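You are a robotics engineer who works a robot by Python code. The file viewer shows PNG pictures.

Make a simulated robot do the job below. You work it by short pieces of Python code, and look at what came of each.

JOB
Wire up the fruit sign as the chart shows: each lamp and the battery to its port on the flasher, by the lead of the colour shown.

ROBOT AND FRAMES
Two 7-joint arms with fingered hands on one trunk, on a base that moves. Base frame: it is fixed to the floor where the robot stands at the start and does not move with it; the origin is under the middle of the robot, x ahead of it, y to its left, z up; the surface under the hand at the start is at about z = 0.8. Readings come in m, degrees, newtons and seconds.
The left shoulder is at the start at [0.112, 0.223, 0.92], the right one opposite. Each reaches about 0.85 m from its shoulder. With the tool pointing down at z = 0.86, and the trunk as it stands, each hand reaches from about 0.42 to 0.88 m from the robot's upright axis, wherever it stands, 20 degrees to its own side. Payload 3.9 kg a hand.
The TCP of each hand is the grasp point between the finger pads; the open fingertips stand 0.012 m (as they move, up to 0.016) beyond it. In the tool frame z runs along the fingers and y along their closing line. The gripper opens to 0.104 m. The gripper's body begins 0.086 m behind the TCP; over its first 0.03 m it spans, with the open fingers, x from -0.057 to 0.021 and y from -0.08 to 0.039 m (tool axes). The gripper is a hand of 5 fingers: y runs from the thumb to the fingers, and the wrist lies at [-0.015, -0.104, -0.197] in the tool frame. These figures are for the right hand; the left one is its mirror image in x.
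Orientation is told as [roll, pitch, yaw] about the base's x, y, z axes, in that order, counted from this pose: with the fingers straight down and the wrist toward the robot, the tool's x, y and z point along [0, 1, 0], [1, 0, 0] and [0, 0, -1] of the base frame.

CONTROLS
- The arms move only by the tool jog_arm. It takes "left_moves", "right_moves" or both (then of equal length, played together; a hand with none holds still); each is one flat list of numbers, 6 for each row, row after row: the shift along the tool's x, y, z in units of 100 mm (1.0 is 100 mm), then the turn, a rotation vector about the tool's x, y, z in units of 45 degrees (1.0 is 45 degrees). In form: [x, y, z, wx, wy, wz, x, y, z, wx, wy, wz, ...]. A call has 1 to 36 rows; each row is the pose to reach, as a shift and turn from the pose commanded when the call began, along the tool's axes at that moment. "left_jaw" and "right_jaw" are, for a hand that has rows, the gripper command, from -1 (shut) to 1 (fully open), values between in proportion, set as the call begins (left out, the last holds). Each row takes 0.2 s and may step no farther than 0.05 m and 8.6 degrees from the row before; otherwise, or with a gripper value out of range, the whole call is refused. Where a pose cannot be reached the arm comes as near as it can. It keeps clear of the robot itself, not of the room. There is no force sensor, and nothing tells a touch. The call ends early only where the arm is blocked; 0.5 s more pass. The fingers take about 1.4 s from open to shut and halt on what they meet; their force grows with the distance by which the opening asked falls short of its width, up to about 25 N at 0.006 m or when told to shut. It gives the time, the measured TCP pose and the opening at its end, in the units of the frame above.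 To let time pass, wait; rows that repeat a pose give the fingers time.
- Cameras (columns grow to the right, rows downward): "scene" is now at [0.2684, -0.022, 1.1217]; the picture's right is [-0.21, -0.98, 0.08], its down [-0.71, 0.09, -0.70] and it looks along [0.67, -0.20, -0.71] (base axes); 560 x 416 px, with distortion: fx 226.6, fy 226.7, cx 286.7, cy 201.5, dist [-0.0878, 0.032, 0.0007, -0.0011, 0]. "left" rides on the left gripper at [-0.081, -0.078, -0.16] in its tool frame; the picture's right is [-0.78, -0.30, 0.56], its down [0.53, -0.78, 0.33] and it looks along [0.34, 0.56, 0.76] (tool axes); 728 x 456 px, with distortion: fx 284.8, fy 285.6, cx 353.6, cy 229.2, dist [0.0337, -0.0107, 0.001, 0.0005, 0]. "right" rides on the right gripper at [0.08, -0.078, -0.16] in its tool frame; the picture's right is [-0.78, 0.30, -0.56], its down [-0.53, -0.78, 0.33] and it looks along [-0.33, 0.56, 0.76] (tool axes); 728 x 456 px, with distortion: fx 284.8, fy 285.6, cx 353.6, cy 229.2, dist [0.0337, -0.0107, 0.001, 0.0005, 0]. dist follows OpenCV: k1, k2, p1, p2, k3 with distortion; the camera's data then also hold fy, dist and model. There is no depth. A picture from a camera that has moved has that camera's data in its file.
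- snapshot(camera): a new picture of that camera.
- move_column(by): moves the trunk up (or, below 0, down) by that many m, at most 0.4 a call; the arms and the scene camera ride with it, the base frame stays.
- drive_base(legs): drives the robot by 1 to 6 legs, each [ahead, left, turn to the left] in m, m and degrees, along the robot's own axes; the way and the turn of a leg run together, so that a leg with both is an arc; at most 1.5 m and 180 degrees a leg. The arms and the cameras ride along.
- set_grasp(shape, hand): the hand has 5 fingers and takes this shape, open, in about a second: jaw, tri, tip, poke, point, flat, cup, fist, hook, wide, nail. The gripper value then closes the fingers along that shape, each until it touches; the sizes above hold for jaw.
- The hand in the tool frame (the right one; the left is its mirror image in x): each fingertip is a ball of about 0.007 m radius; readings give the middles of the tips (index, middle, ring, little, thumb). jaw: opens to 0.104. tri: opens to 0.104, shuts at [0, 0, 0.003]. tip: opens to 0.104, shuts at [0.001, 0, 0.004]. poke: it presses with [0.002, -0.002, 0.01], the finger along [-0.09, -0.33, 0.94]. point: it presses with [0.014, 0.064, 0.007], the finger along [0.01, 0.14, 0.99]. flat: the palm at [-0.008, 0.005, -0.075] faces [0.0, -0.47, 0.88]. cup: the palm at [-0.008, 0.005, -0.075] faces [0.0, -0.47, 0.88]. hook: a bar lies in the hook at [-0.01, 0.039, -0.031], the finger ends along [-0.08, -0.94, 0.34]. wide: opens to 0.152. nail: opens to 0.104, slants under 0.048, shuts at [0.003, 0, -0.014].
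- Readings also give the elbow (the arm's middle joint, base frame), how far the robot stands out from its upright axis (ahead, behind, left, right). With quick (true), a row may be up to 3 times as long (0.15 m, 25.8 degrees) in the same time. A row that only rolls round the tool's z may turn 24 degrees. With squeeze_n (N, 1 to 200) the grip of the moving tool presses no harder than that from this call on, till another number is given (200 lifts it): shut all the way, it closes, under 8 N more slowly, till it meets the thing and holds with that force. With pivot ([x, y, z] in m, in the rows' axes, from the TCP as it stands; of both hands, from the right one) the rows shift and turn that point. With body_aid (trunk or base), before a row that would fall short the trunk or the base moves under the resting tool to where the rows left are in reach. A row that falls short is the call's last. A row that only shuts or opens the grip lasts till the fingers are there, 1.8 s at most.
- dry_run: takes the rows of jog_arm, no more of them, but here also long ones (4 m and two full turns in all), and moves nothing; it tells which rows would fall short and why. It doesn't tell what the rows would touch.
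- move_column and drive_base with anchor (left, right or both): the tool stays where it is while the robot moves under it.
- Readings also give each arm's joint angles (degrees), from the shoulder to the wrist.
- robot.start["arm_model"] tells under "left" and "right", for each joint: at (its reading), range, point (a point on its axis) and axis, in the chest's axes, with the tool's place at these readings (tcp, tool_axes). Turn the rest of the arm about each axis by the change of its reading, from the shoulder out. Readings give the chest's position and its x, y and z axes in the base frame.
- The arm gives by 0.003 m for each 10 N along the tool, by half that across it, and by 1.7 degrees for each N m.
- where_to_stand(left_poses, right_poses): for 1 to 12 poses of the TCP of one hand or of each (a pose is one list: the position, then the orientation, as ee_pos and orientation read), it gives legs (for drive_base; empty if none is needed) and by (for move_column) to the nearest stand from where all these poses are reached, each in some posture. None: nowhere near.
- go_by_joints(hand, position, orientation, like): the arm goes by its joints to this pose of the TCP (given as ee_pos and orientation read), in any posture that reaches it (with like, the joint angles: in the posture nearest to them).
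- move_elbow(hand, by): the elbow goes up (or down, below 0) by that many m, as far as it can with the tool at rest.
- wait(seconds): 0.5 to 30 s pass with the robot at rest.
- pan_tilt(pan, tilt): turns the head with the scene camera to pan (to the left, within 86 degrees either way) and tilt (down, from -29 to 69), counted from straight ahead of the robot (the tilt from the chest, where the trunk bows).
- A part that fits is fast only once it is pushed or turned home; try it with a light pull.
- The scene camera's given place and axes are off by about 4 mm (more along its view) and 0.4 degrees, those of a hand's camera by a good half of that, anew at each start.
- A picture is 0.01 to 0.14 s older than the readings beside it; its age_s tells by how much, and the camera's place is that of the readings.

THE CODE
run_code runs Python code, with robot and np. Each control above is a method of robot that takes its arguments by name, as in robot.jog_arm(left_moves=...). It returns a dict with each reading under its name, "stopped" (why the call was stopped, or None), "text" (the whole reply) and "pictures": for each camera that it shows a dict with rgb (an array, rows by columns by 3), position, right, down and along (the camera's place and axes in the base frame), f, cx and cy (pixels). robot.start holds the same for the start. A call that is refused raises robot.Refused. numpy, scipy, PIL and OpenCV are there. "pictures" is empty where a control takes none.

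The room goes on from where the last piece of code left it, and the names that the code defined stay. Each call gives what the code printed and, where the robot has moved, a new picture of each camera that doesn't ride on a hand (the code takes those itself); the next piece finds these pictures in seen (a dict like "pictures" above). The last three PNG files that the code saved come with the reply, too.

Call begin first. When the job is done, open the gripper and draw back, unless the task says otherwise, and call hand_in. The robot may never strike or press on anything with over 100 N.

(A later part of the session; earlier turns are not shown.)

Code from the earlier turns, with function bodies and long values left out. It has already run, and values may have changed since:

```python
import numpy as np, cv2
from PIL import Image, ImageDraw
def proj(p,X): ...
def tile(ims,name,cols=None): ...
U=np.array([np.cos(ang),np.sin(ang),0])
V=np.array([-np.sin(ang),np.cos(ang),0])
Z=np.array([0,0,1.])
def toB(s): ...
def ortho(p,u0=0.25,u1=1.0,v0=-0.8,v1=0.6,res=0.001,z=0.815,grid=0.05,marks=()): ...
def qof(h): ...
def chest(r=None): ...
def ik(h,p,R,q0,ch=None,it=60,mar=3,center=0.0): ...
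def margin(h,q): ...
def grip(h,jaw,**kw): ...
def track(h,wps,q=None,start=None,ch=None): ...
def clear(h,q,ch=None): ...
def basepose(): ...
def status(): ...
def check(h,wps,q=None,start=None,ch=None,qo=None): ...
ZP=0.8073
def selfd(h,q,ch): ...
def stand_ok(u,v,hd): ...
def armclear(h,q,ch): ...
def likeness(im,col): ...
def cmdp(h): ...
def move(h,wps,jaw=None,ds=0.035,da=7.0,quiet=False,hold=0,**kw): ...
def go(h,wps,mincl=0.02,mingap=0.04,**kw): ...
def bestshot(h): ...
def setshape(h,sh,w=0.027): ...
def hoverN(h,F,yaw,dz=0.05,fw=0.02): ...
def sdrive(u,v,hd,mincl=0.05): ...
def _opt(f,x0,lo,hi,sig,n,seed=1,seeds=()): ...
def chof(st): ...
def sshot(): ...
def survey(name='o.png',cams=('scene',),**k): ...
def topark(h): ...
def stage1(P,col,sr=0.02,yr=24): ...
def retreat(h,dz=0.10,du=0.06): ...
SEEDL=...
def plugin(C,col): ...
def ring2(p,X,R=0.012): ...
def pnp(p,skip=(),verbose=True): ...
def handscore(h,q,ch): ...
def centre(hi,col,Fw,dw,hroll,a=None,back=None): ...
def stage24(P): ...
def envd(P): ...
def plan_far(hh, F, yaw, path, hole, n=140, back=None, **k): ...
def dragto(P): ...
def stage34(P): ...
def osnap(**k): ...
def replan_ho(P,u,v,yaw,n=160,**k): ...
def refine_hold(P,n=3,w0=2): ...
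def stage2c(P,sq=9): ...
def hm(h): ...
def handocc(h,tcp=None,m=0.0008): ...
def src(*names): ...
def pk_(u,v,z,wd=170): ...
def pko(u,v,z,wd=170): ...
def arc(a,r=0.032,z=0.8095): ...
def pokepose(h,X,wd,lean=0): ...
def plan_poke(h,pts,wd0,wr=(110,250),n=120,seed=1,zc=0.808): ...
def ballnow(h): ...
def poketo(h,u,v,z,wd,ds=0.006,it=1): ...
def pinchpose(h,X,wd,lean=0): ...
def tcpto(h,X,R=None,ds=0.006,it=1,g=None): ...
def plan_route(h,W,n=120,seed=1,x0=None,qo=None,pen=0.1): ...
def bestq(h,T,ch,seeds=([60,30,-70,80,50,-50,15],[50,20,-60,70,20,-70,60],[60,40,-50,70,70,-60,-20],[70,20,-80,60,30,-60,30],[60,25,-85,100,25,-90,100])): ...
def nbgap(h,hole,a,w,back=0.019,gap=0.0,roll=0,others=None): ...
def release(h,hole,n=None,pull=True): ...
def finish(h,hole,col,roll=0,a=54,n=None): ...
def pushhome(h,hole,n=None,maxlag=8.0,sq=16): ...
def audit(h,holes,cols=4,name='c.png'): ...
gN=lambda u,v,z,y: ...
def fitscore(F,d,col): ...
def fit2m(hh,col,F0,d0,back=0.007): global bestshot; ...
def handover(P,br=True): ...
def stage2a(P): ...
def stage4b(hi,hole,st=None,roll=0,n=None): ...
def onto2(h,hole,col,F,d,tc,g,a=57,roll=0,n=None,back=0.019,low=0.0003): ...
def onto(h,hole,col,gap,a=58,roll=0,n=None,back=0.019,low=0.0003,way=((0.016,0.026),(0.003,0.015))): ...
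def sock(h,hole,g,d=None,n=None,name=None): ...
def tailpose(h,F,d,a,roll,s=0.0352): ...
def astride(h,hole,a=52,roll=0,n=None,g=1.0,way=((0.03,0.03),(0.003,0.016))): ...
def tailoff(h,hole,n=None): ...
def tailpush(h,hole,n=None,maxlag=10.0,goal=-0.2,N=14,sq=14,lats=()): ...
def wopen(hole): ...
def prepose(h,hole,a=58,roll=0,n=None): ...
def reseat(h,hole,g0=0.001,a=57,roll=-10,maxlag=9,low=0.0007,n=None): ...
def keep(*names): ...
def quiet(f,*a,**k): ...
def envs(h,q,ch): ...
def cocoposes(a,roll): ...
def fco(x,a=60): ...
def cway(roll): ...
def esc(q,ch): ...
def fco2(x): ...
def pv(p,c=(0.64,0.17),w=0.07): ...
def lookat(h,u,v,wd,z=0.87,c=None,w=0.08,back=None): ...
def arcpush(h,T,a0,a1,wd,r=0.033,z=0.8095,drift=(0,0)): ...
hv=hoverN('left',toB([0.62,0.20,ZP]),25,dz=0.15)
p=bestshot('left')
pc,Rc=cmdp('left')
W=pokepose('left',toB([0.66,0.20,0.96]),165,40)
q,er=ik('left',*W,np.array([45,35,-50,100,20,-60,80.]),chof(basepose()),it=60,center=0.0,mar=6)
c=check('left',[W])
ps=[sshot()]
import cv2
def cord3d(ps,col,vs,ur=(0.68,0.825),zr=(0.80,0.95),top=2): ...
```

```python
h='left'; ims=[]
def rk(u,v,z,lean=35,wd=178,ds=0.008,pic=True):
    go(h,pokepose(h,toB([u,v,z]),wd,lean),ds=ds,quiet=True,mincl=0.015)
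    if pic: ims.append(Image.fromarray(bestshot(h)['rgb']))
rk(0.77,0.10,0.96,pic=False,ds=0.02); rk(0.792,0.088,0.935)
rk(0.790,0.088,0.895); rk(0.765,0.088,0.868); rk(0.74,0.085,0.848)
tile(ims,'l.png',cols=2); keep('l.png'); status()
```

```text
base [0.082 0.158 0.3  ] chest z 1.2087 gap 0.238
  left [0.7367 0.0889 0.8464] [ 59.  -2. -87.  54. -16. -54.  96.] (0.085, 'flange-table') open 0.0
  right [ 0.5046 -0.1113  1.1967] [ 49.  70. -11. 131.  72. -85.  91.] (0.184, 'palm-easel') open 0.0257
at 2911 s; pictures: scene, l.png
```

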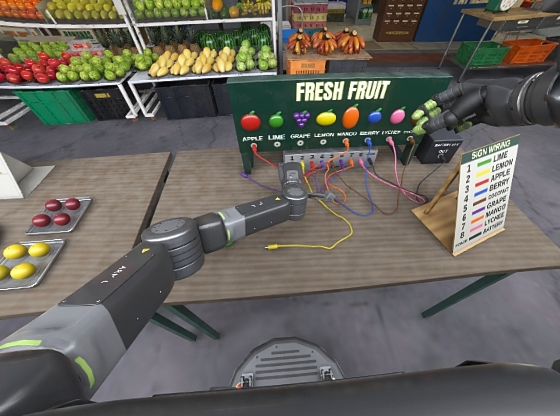

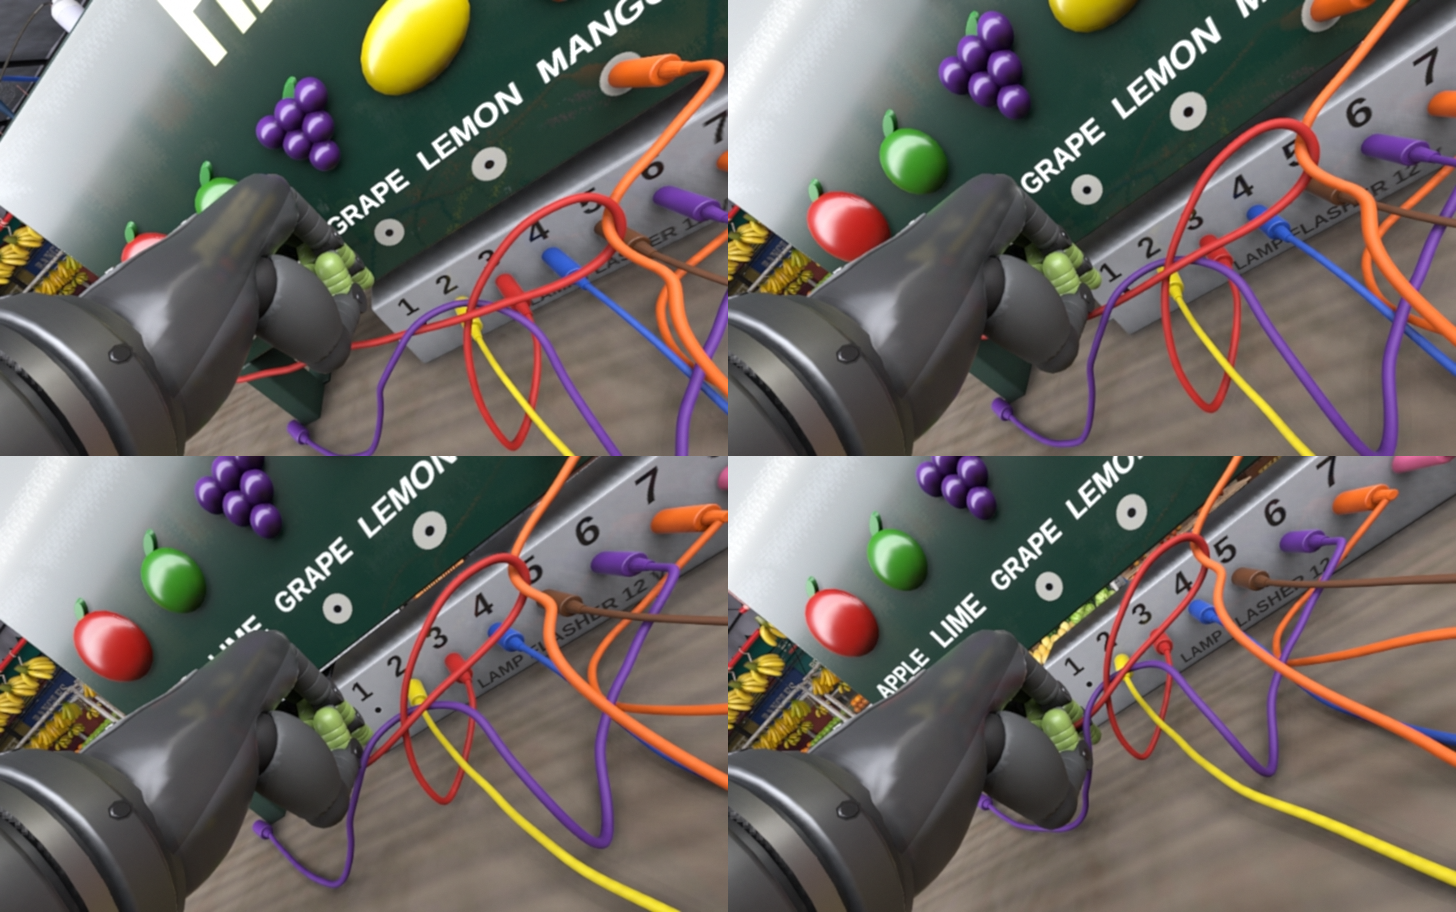

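```python
ims=[]
rk(0.72,0.083,0.832); rk(0.70,0.08,0.82); rk(0.68,0.08,0.813)
s=sshot(); ims.append(Image.fromarray(s['rgb']).crop((220,110,402,224)).resize((728,456),Image.LANCZOS))
tile(ims,'l.png',cols=2); keep('l.png'); status()
```

```text
base [0.082 0.158 0.3  ] chest z 1.207 gap 0.259
  left [0.6789 0.0851 0.8142] [ 54.   1. -90.  65. -21. -63.  98.] (0.051, 'flange-table') open 0.0
  right [ 0.5036 -0.1113  1.196 ] [ 49.  70. -11. 131.  72. -85.  91.] (0.183, 'palm-easel') open 0.0257
at 2916 s; pictures: scene, l.png
```

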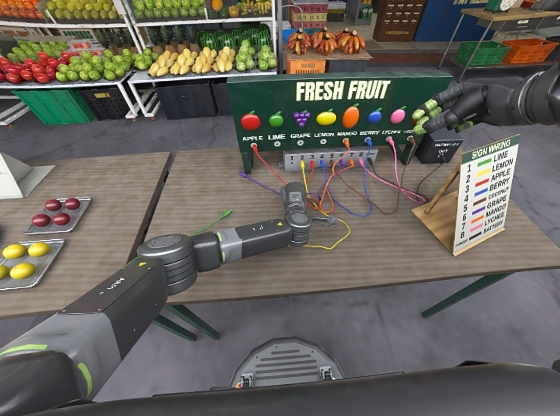

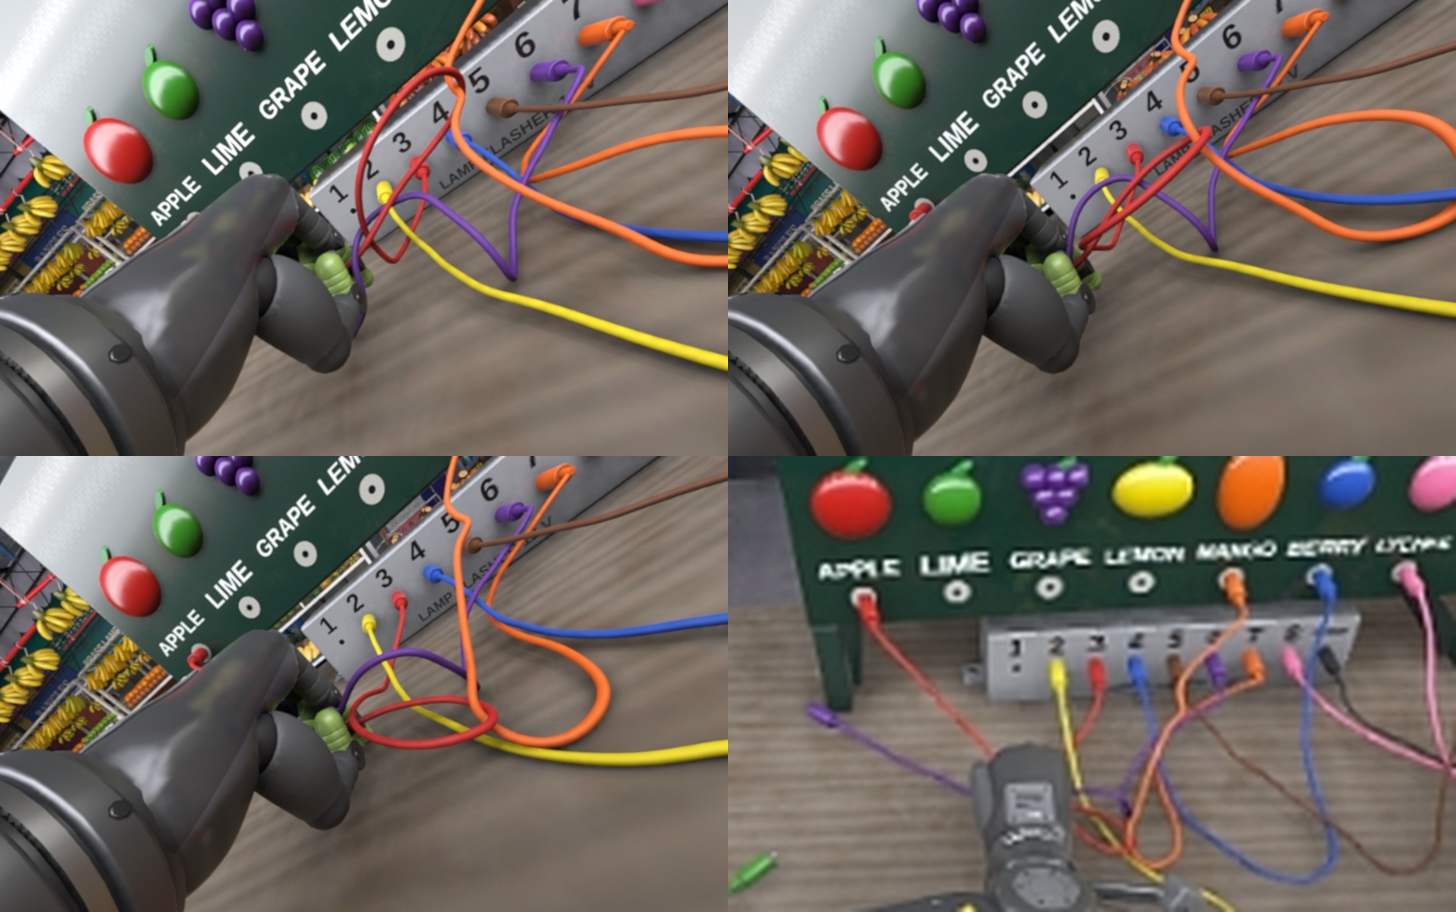

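```python
ims=[]
rk(0.695,0.082,0.816,pic=False); rk(0.71,0.085,0.85); rk(0.715,0.085,0.91); rk(0.66,0.24,0.95,ds=0.02)
survey(u0=0.42,u1=0.95,v0=-0.25,v1=0.45,res=0.0006)
tile(ims,'l.png',cols=2); keep('l.png','o.png'); status()
```

```text
base [0.082 0.158 0.3  ] chest z 1.2074 gap 0.26
  left [0.6592 0.242  0.9504] [ 63.  34. -84. 106.  -7. -70.  86.] (0.154, 'elbow-table') open 0.0
  right [ 0.5034 -0.1109  1.1962] [ 49.  70. -11. 131.  72. -85.  91.] (0.185, 'palm-easel') open 0.0257
at 2925 s; pictures: scene, o.png, l.png
```

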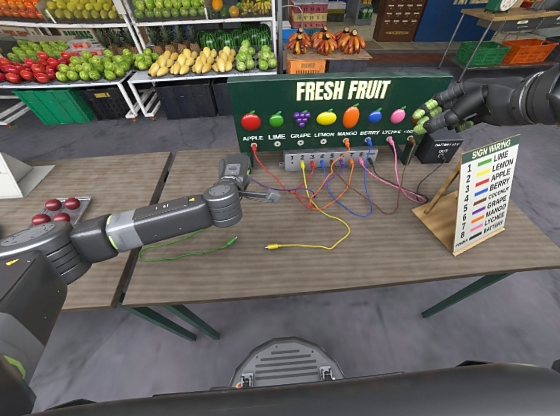

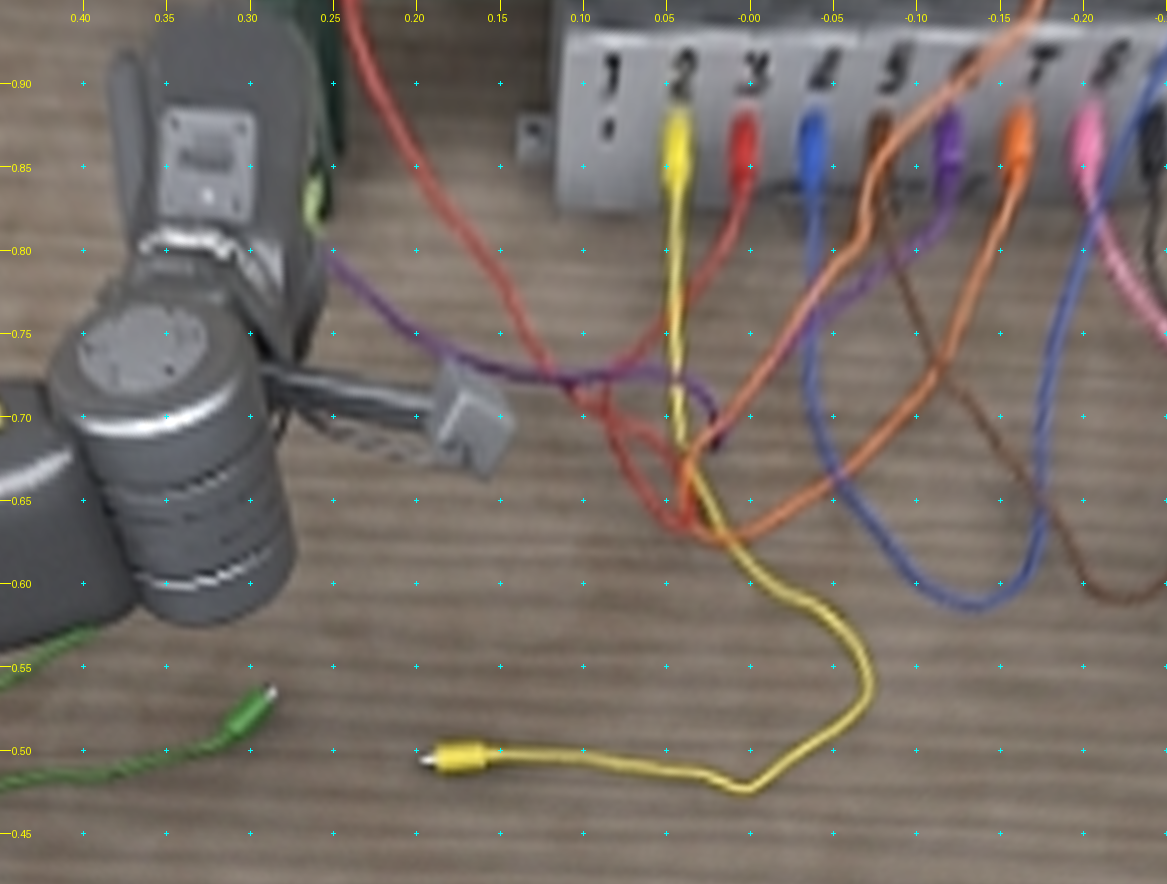

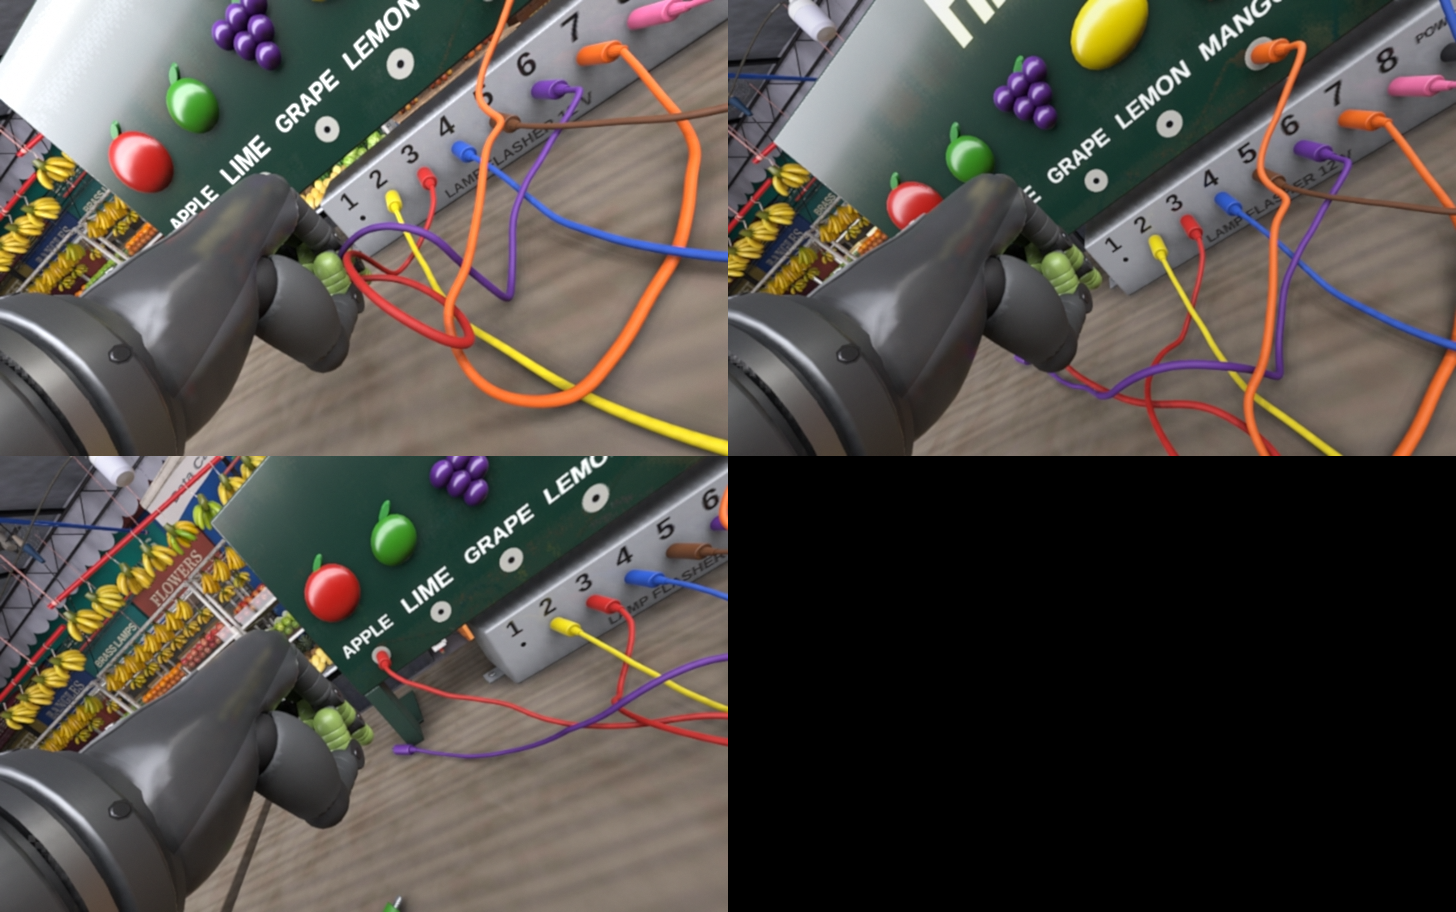

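```python
go(h,pokepose(h,toB([0.72,0.37,0.92]),170,10),quiet=True)
p=bestshot(h); ortho(p,u0=0.60,u1=0.90,v0=0.08,v1=0.42,res=0.0003,z=0.806,grid=0.02).save('o.png'); Image.fromarray(p['rgb']).save('l.png'); keep('o.png','l.png')
```

```text
at 2927 s; pictures: scene, o.png, l.png
```

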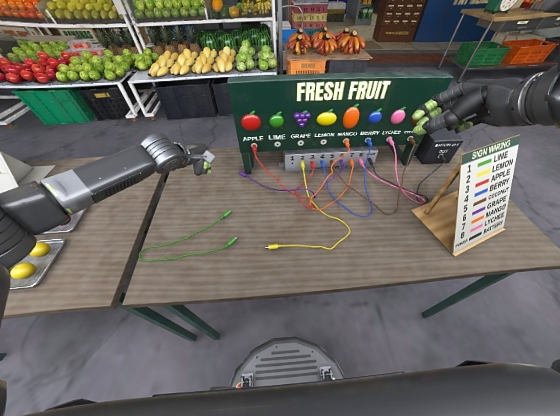

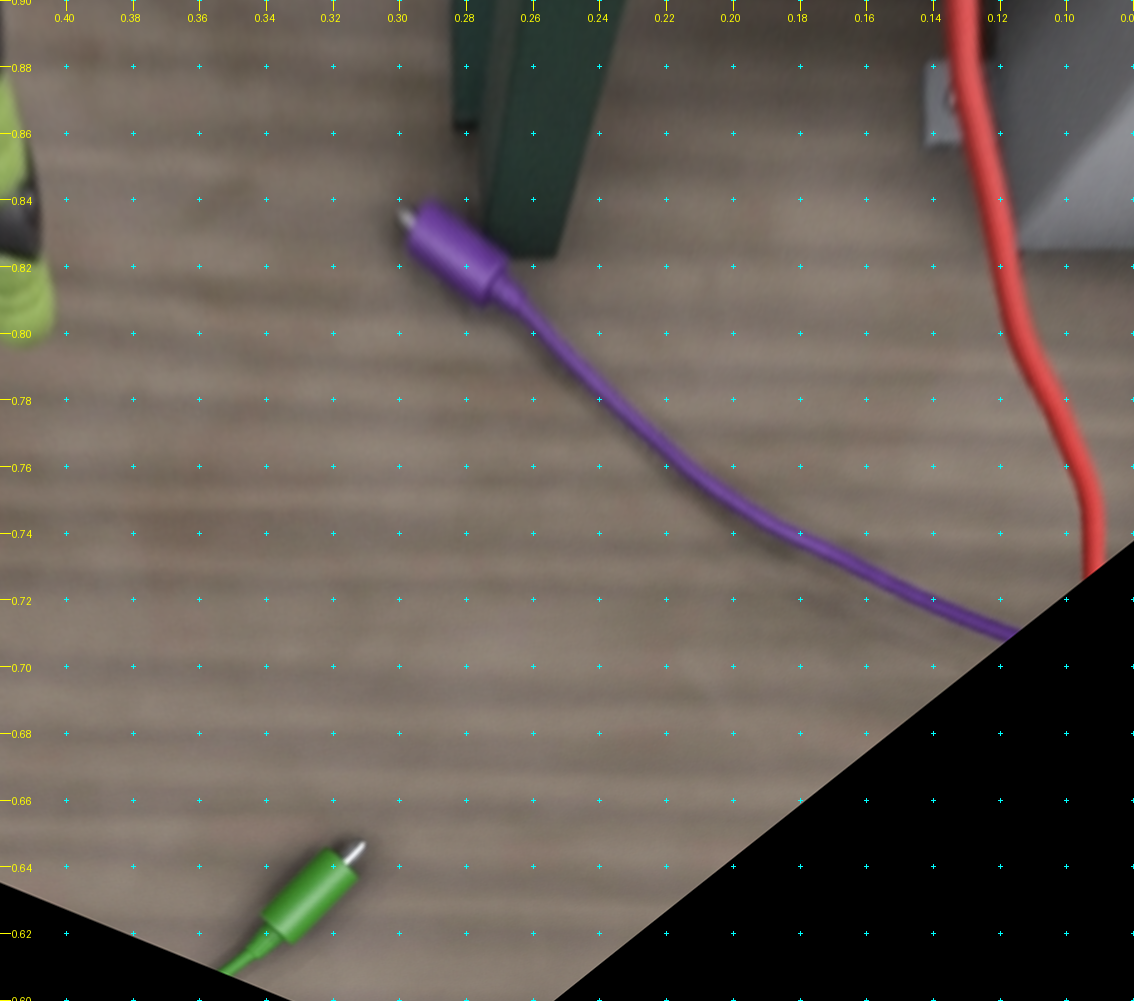

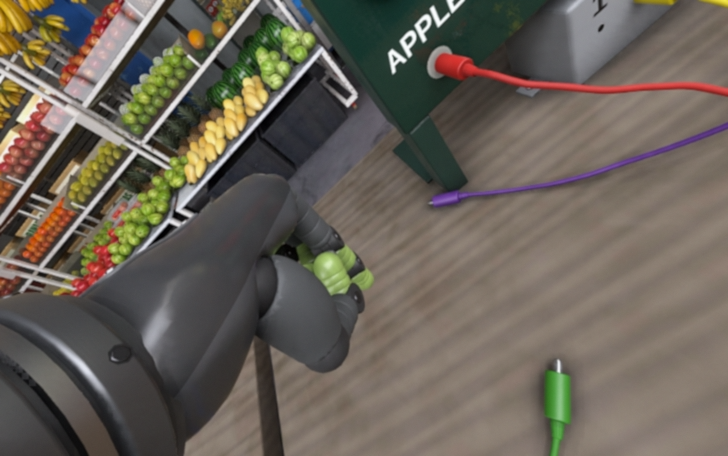

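```python
src('ballnow')
W=[pokepose(h,toB(x),140,30) for x in ([0.76,0.29,0.87],[0.785,0.255,0.83],[0.798,0.241,0.822],[0.798,0.241,0.8075],[0.70,0.25,0.8075],[0.60,0.19,0.8075])]
q=qof(h); p0=cmdp(h)
for w in W:
    Q,e,mm=track(h,[w],q,p0,chest()); q=Q[-1]; p0=w; print(q.round(0),round(e,4),envs(h,q,chest()))
```

```text
# n/a
ballnow
[  89.   23. -138.   57.   76.   23.   35.] 0.0002 {'sign': (0.053, 'palm')}
[  80.   11. -143.   37.   72.   27.   48.] 0.0001 {'table': (0.063, 'palm'), 'sign': (0.014, 'palm')}
[  75.    5. -147.   23.   67.   30.   60.] 0.0001 {'table': (0.055, 'palm'), 'sign': (-0.001, 'palm')}
[  68.    1. -147.    8.   58.   34.   71.] 0.0007 {'table': (0.041, 'palm'), 'sign': (-0.0, 'palm')}
[  69.   31. -107.   68.   89.   10.   -6.] 0.0002 {'table': (0.04, 'palm')}
[  76.   31. -123.   92.  140.   31.  -52.] 0.0001 {'table': (0.041, 'palm')}
at 2927 s; pictures: none, as the robot has not moved
```

```python
ps=[sshot(),p]
R3=cord3d(ps,'red',np.arange(0.215,0.11,-0.02),top=1)
RED=np.array([toB([0.79,0.225,0.935])]+[toB([r[0][0],v,r[0][1]]) for r,v in zip(R3,np.arange(0.215,0.11,-0.02))])
def pokesph(w):
    C=np.array([[0.0,0.0,0.0,0.008],[0,0.012,-0.025,0.009],[-0.005,0.028,-0.055,0.012],[0.015,0.028,-0.06,0.013],[0.04,0.022,-0.065,0.014],[0.015,0.0,-0.055,0.018],[0.04,0,-0.06,0.018],[0,0.005,-0.09,0.022],[0.035,0.005,-0.09,0.022],[-0.005,-0.03,-0.07,0.02],[0.015,-0.03,-0.12,0.035]])
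    return C[:,:3]@w[1].T+w[0],C[:,3]
for wd_,ln in ((140,35),(155,35),(170,35),(170,25)):
    w=pokepose(h,toB([0.793,0.237,0.8075]),wd_,ln); S,r=pokesph(w)
    print(wd_,ln,'red',(np.linalg.norm(S[:,None]-RED[None],axis=2).min(1)-r).min().round(3),'sign',(envd(S)['sign']-r).min().round(3))
```

```text
red v 0.21 [(0.805, 0.932, 0.63)]
red v 0.20 [(0.746, 0.905, 0.46)]
red v 0.18 [(0.727, 0.89, 0.38)]
red v 0.16 [(0.715, 0.877, 0.33)]
red v 0.14 [(0.704, 0.855, 0.32)]
red v 0.12 [(0.716, 0.831, 0.03)]
140 35 red 0.052 sign 0.008
155 35 red 0.046 sign 0.02
170 35 red 0.034 sign 0.025
170 25 red 0.031 sign 0.017
at 2927 s; pictures: none, as the robot has not moved
```

```python
WD=160
W=[pokepose(h,toB(x),WD,l) for x,l in (([0.75,0.29,0.87],33),([0.785,0.25,0.83],33),([0.793,0.237,0.8075],33),([0.70,0.245,0.8075],25),([0.60,0.19,0.8075],10))]
def fdr(x):
    if not stand_ok(*x[:3]): return None
    ch=chof(x[:3]); q,e=ik(h,*W[0],np.array([55,x[3],x[4],90,x[5],-50,x[6]]),ch,it=40,center=0.0,mar=6)
    if e>1e-3: return -2-e,None
    QQ=[q]
    for a_,b_ in zip(W[:-1],W[1:]):
        Q,w,mm=track(h,[b_],QQ[-1],a_,ch)
        if w>0.002: return -1-w,None
        QQ.append(Q[-1])
    s=min(min(margin(h,q)/15,(q[3]-25)/25,abs(q[5])/25,selfd(h,q,ch)/0.04,armclear(h,q,ch)/0.05) for q in QQ)
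    return min(s,1)-0.3*np.hypot(x[0]-0.082,x[1]-0.158)-0.002*abs(x[2]),QQ
sc,x,r=_opt(fdr,[0.14,0.2,0,30,-70,25,60],[-0.1,-0.1,-45,0,-120,-100,-120],[0.26,0.45,45,100,30,150,150],[0.02,0.04,6,10,15,20,20],120)
print(round(sc,2),x[:3].round(3))
for q in r: print(q.round(0),envs(h,q,chof(x[:3])))
```

```text
0.98 [ 0.129  0.184 -1.915]
[ 62.  41. -87.  92. -12. -34.  89.] {'sign': (0.073, 'palm')}
[ 60.  30. -85.  76. -18. -29.  92.] {'table': (0.061, 'palm'), 'sign': (0.027, 'palm')}
[ 57.  25. -83.  69. -22. -27.  94.] {'table': (0.039, 'palm'), 'sign': (0.019, 'palm')}
[ 59.  35. -91.  92.  -8. -42.  86.] {'table': (0.043, 'palm')}
[ 63.  30. -95. 106.  12. -62.  79.] {'table': (0.046, 'palm')}
at 2927 s; pictures: none, as the robot has not moved
```

```python
go(h,pokepose(h,toB([0.66,0.31,0.92]),WD,30),quiet=True); sdrive(0.13,0.184,-2)
go(h,[pokepose(h,toB([0.75,0.29,0.87]),WD,33),pokepose(h,toB([0.783,0.248,0.832]),WD,33)],ds=0.015,quiet=True,mincl=0.012)
ims=[]
for x in ((0.793,0.237,0.824),(0.793,0.237,0.8075),(0.77,0.238,0.8075),(0.735,0.242,0.8075),(0.70,0.245,0.8075)):
    p=poketo(h,*x,WD,ds=0.005); ims.append(Image.fromarray(p['rgb']).crop((230,130,630,430)))
s=sshot(); ims.append(Image.fromarray(s['rgb']).crop((190,130,330,235)).resize((400,300),Image.LANCZOS))
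tile(ims,'l.png',cols=3); keep('l.png')
```

```text
  sweep (0.096, 'left tip')
base [ 0.129  0.182 -2.3  ] t 2931.4
  ball [0.7922 0.2382 0.8242] t 2937.1
  ball [0.7928 0.2391 0.8081] t 2938.6
  ball [0.7693 0.2375 0.8065] t 2940.5
  ball [0.7353 0.2423 0.8071] t 2942.7
  ball [0.7005 0.2446 0.8082] t 2945.3
at 2945 s; pictures: scene, l.png
```

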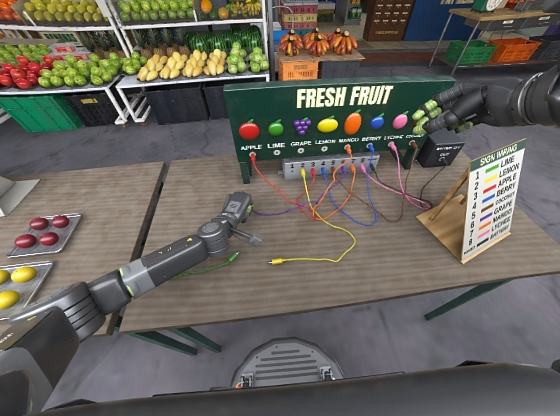

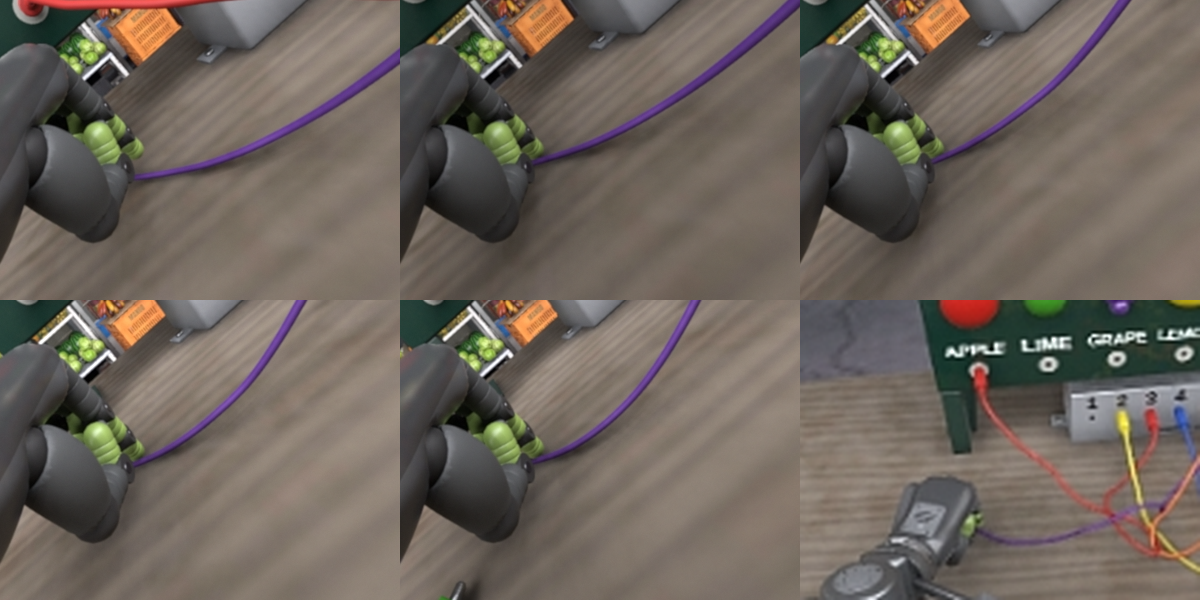

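```python
for x in ((0.665,0.228,0.8075),(0.63,0.208,0.8075),(0.595,0.19,0.8075)): poketo(h,*x,WD,ds=0.005)
pc,Rc=cmdp(h); move(h,[(pc+U*0.003,Rc),(pc+U*0.004+Z*0.04,Rc)],ds=0.012,quiet=True)
p=lookat(h,0.60,0.31,160,z=0.91,c=(0.61,0.18),w=0.13)
```

```text
ball [0.6633 0.2281 0.8062] t 2948.7
  ball [0.6321 0.2081 0.8077] t 2951.2
  ball [0.5938 0.1901 0.8066] t 2953.9
at 2958 s; pictures: scene, o.png
```

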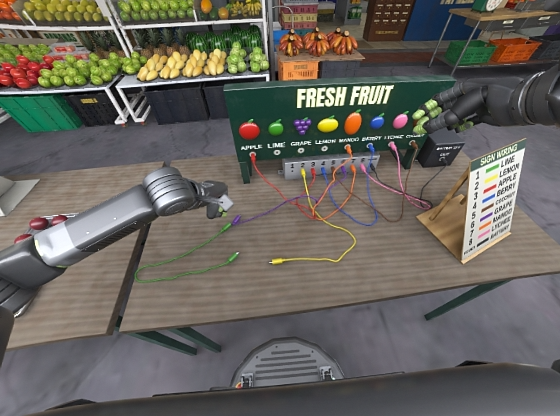

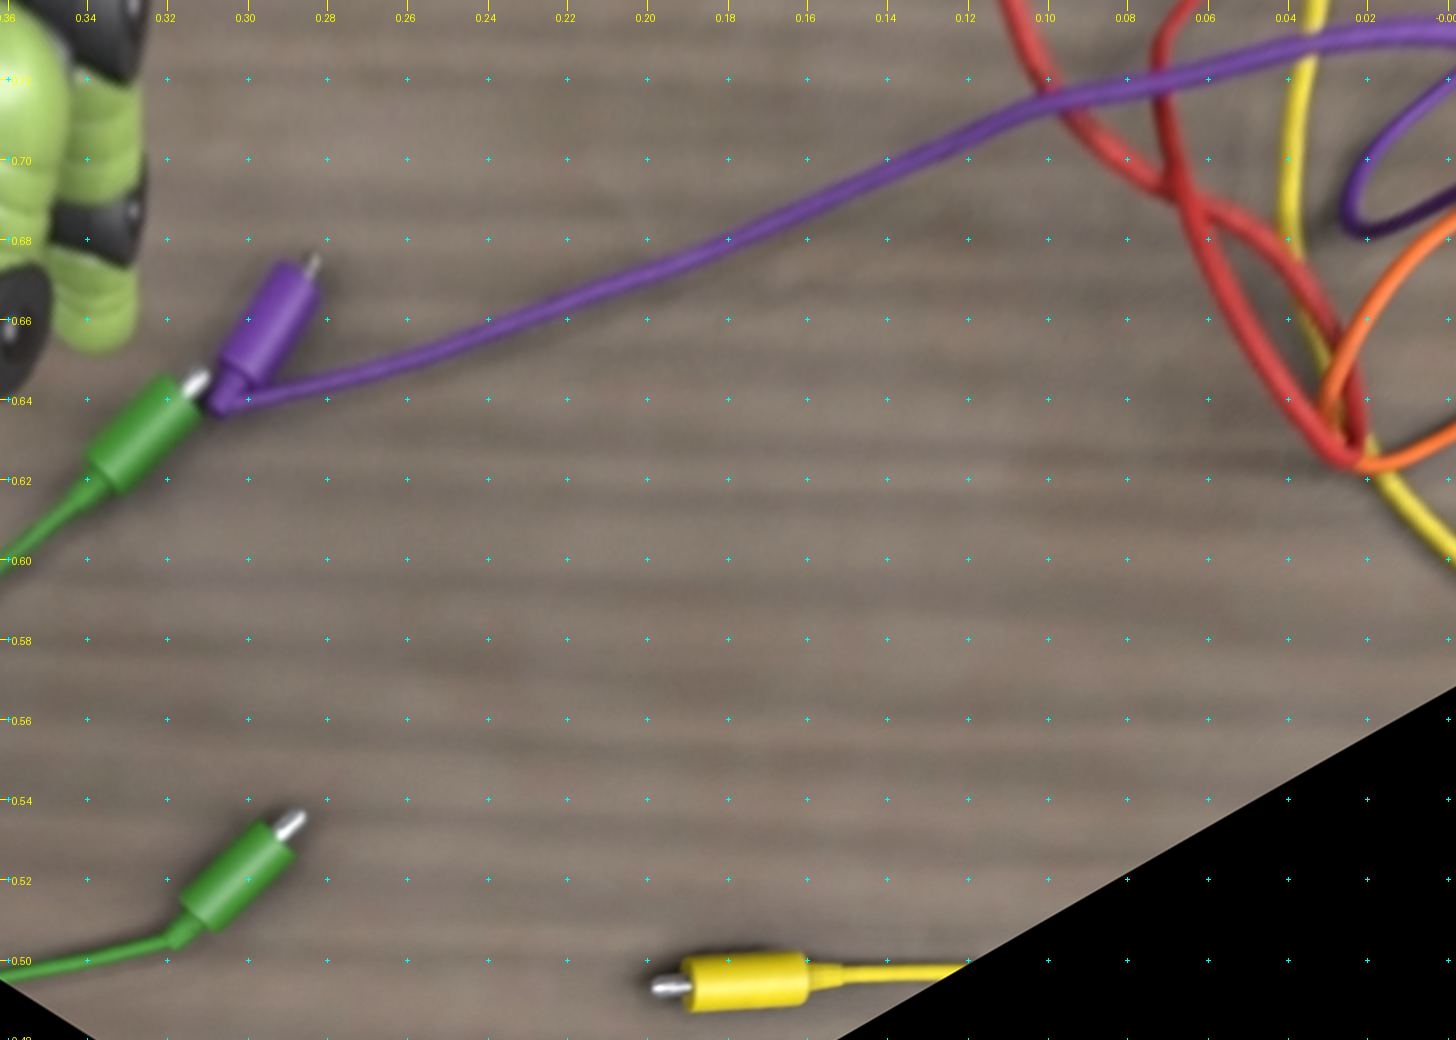

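```python
WD=160
go(h,[pokepose(h,toB([0.678,0.23,0.86]),WD,10),pokepose(h,toB([0.678,0.23,0.828]),WD,10)],ds=0.015,quiet=True)
ims=[]
def sv(): 
    s=sshot(); return ortho(s,u0=0.48,u1=0.78,v0=-0.02,v1=0.38,res=0.001,z=0.806)
for x in ((0.678,0.229,0.822),(0.678,0.229,0.807),(0.655,0.222,0.807),(0.63,0.205,0.807),(0.605,0.18,0.807)):
    p=poketo(h,*x,WD,ds=0.005); ims.append(Image.fromarray(p['rgb']).crop((230,130,630,430)))
ims.append(sv())
tile(ims,'l.png',cols=3); keep('l.png')
```

```text
ball [0.678  0.2291 0.8218] t 2962.8
  ball [0.6779 0.2293 0.8075] t 2964.0
  ball [0.6564 0.222  0.8077] t 2965.7
  ball [0.6279 0.2054 0.8073] t 2968.0
  ball [0.5985 0.1806 0.8079] t 2970.5
at 2971 s; pictures: scene, l.png
```

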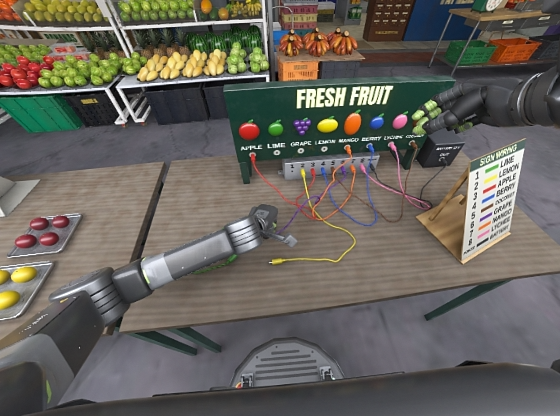

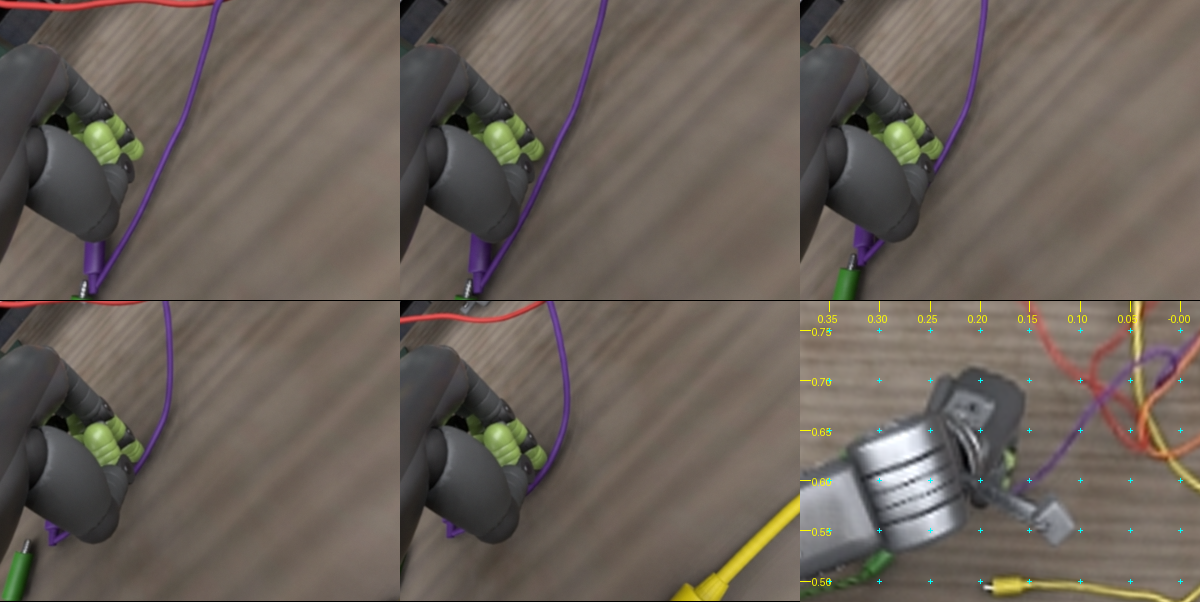

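```python
for x in ((0.575,0.15,0.807),(0.558,0.122,0.807)): poketo(h,*x,WD,ds=0.005)
pc,Rc=cmdp(h); move(h,[(pc+U*0.004+V*0.002,Rc),(pc+U*0.006+V*0.002+Z*0.04,Rc)],ds=0.012,quiet=True)
p=lookat(h,0.60,0.33,160,z=0.91,c=(0.61,0.18),w=0.13)
```

```text
ball [0.5803 0.1492 0.8067] t 2973.4
  ball [0.5633 0.1233 0.807 ] t 2975.9
at 2981 s; pictures: scene, o.png
```

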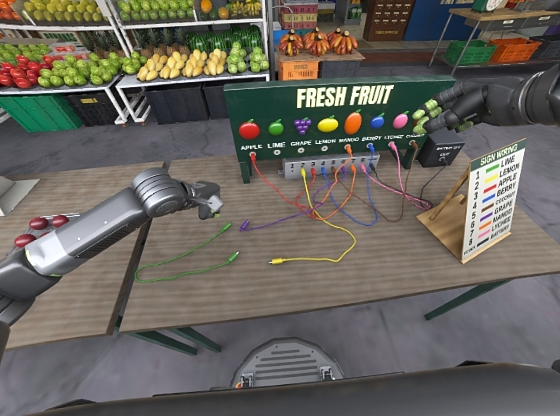

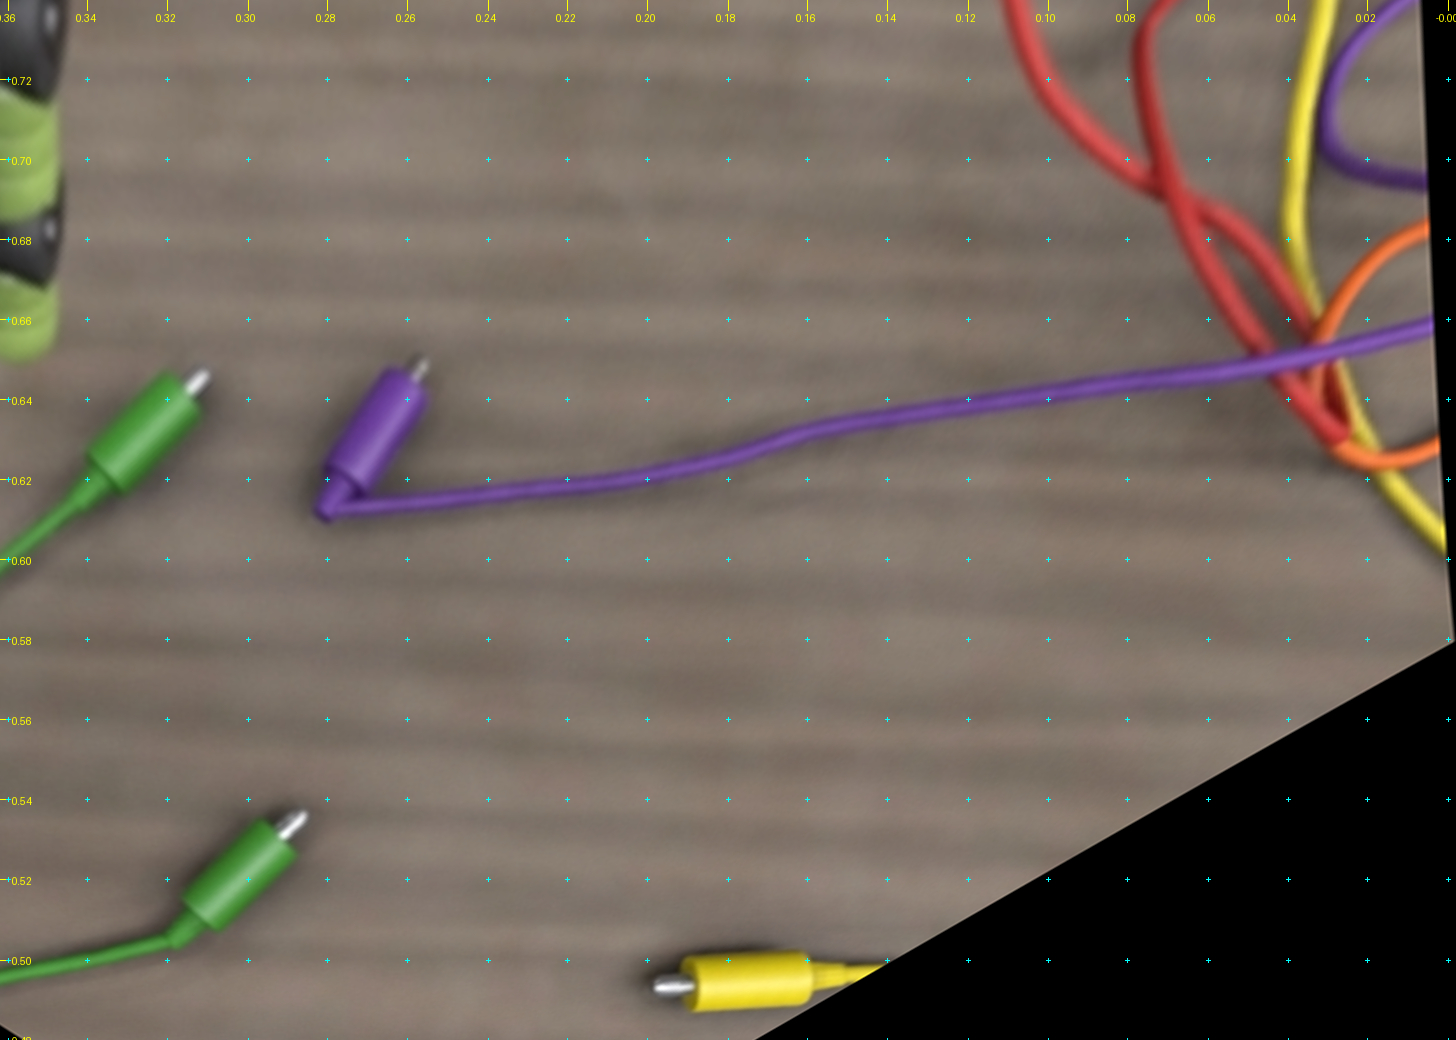

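```python
pc,Rc=cmdp(h); go(h,(pc+Z*0.04,Rc),quiet=True); setshape('left','nail',0.026)
Fy=toB([0.494,0.190,ZP])
P=plan_far('left',Fy,93,[(0.50,0.17,0.86,85),(0.55,0.12,0.89,64)],'lemon',seeds=SEEDL+[[0.04,0.166,-1,0.55,0.12,0.89,62,22],[0.07,0.16,0,0.55,0.12,0.89,62,22],[0.06,0.15,0,0.55,0.12,0.89,62,22]],wyaw=0.012)
```

```text
handover stand [ 0.05   0.189 -1.246] at [0.55  0.12  0.886] yaw 64 hroll 19 score 0.97
     left [ 66.  14. -84.  89.  33. -66.  56.] (0.109, 'palm-table')
     left [ 61.  12. -86.  83.  29. -60.  57.] (0.059, 'palm-table')
     left [ 65.  13. -84.  88.  32. -65.  57.] (0.099, 'palm-table')
     left [ 73.   6. -81.  75.  57. -78.  43.] (0.131, 'palm-table')
     right [ -2.  39. -34. 120. -64. -27. 132.] (0.09, 'flange-table')
     right [  6.  28. -38. 107. -68. -24. 132.] (0.055, 'wrist-table')
carry: stand [ 0.05   0.189 -1.246] roll 0 mid [0.624 0.048 0.94 ] 44 score 0.85
     right [ 25.  34. -36. 113.  -4. -57. 119.] (0.151, 'fore-table')
     right [ 25.  34. -36. 113.  -4. -57. 119.] (0.151, 'fore-table')
     right [ 43.   7. -33.  78. -35. -81. 136.] (0.116, 'elbow-table')
     right [ 56.  -0. -33.  46. -36. -67. 146.] (0.072, 'palm-sign')
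pick stand [ 0.05   0.189 -1.246] score 0.9 [ 57.  19. -88. 101.  18. -85.  89.]
    go [ 60.  19. -86. 105.  21. -90.  88.] 1.66 (0.277, 'palm-sign') [0.35 0.5  1.03]
    go [ 63.  18. -86. 104.  24. -86.  82.] 1.96 (0.265, 'palm-sign') [0.36 0.49 1.05]
    go [ 73.   6. -81.  75.  57. -78.  43.] 1.94 (0.192, 'palm-sign') [0.39 0.42 1.1 ]
at 2987 s; pictures: scene
```

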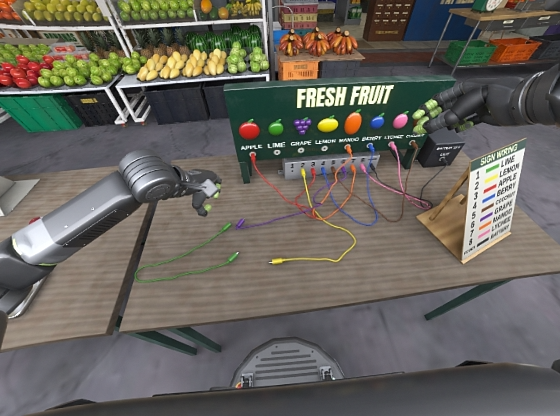

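```python
stage1(P,'yellow',0.012,16)
dragto(P); P['st']=P['st2']; handover(P); keep('c.png','pick.png'); status()
```

```text
sweep (0.129, 'left tip')
base [ 0.05   0.189 -1.4  ] t 2989.6
  reach left [  53.   19.  -68.  111.   20. -100.   74.] ((0.1103, 'table'), 0.188, 15) elbow off 0.063
    at [0.495 0.208 0.905] [  52.   20.  -67.  112.   20. -101.   73.] t 2992.7
left at [0.4923 0.2077 0.8484] err [-1.4  1.2  4.6] 0.3 q [ 47.  20. -70. 108.  15. -94.  74.] open 0.0266 t 2993.6
yellow coarse 0.79 F [0.4939 0.192  0.8073] yaw 93.7 n 56 res 0.09
  near: F [0.4939 0.1902 0.8073] 93.9 res 0.08 n 54 off [ 1.2  0.3 -1.8]
  closed: heights -0.5 -0.4 open 0.0088 back 6.1 res 0.1 n 36
  inhand dx [-0.1 -0.5 -0.3] rot [0.  0.2] n 44 res 0.13 open 0.0084
  carry check {'q': array([ 47.7699,  16.7469, -72.7914, 102.8018,  13.5961, -91.9949,  76.216 ]), 'err': np.float64(0.0), 'mar': 23, 'cl': (0.099, 'palm-table'), 'gap': 0.217}
  inhand dx [ 0.2 -0.4  0.1] rot [ 0.3 -0.1] n 44 res 0.08 open 0.0084
  t 3000.8 [ 47.  17. -72. 104.  13. -93.  76.]
  carry check {'q': array([ 50.0862,  15.7477, -72.7558, 101.8581,  16.9383, -88.112 ,  69.7349]), 'err': np.float64(0.0), 'mar': 27, 'cl': (0.112, 'palm-table'), 'gap': 0.203}
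  inhand dx [ 0.3 -0.3  0.2] rot [0.5 0. ] n 44 res 0.07 open 0.0084
  t 3001.7 [ 50.  16. -73. 103.  16. -89.  70.]
  carry check {'q': array([ 63.4271,   2.7111, -68.1381,  71.3662,  46.6392, -83.7067,  35.7095]), 'err': np.float64(0.0002), 'mar': 26, 'cl': (0.12, 'palm-table'), 'gap': 0.141}
  inhand dx [ 0.3 -0.3  0.1] rot [0.5 0.3] n 44 res 0.08 open 0.0084
  inhand dx [ 0.4 -0.8  0.2] rot [0.4 2.3] n 44 res 0.08 open 0.0085
  t 3005.9 [ 63.   3. -68.  73.  46. -84.  36.]
  inhand dx [ 0.5 -0.8  0.2] rot [0.6 2.3] n 44 res 0.07 open 0.0085
  bring gap 30.1
  reach right [ -7.  32. -23. 125. -38. -22. 101.] ((0.13, 'flange-table'), -0.009, 5) elbow off 0.071
    at [0.489 0.057 0.959] [ -8.  30. -21. 126. -34. -21.  96.] t 3008.7
  starts [([31.6, 15.5], np.float64(1.9)), ([31.6, 15.3], np.float64(2.4)), ([31.5, 15.1], np.float64(2.9)), ([31.5, 15.6], np.float64(1.5))]
  fit2m F [0.5479 0.1194 0.8865] yaw 61.2 pitch 1.5 [31.5, 15.6]
  gap 22.7
   near back 43.3 up -16.5 y 1.6 a 55.8 yaw 0.4 idx [ 9.  20.   4.7] mid [-9.  20.1  3.4] th [  0.2 -20.6   2.6] t 3012.1
  gap 5.8
  spread of estimates [0.3 0.2 0.1]
   fine back 18.3 up 0.1 y 1.5 a 55.7 yaw 0.6 idx [ 9.  20.   4.7] mid [-9.  20.1  3.4] th [  0.2 -20.6   2.6] t 3013.9
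   fine back 18.6 up -0.2 y 0.4 a 55.7 yaw 0.6 idx [ 9.  20.   4.7] mid [-9.  20.1  3.4] th [  0.2 -20.6   2.6] t 3015.0
base [ 0.05   0.189 -1.4  ] chest z 1.2071 gap -0.047
  left [0.5431 0.1178 0.8732] [ 63.   3. -68.  73.  46. -84.  36.] (0.133, 'palm-table') open 0.0084
  right [0.5378 0.1002 0.888 ] [ -6.   8. -17. 106. -45.  -6.  92.] (0.054, 'wrist-table') open 0.0264
at 3015 s; pictures: scene, pick.png, c.png
```

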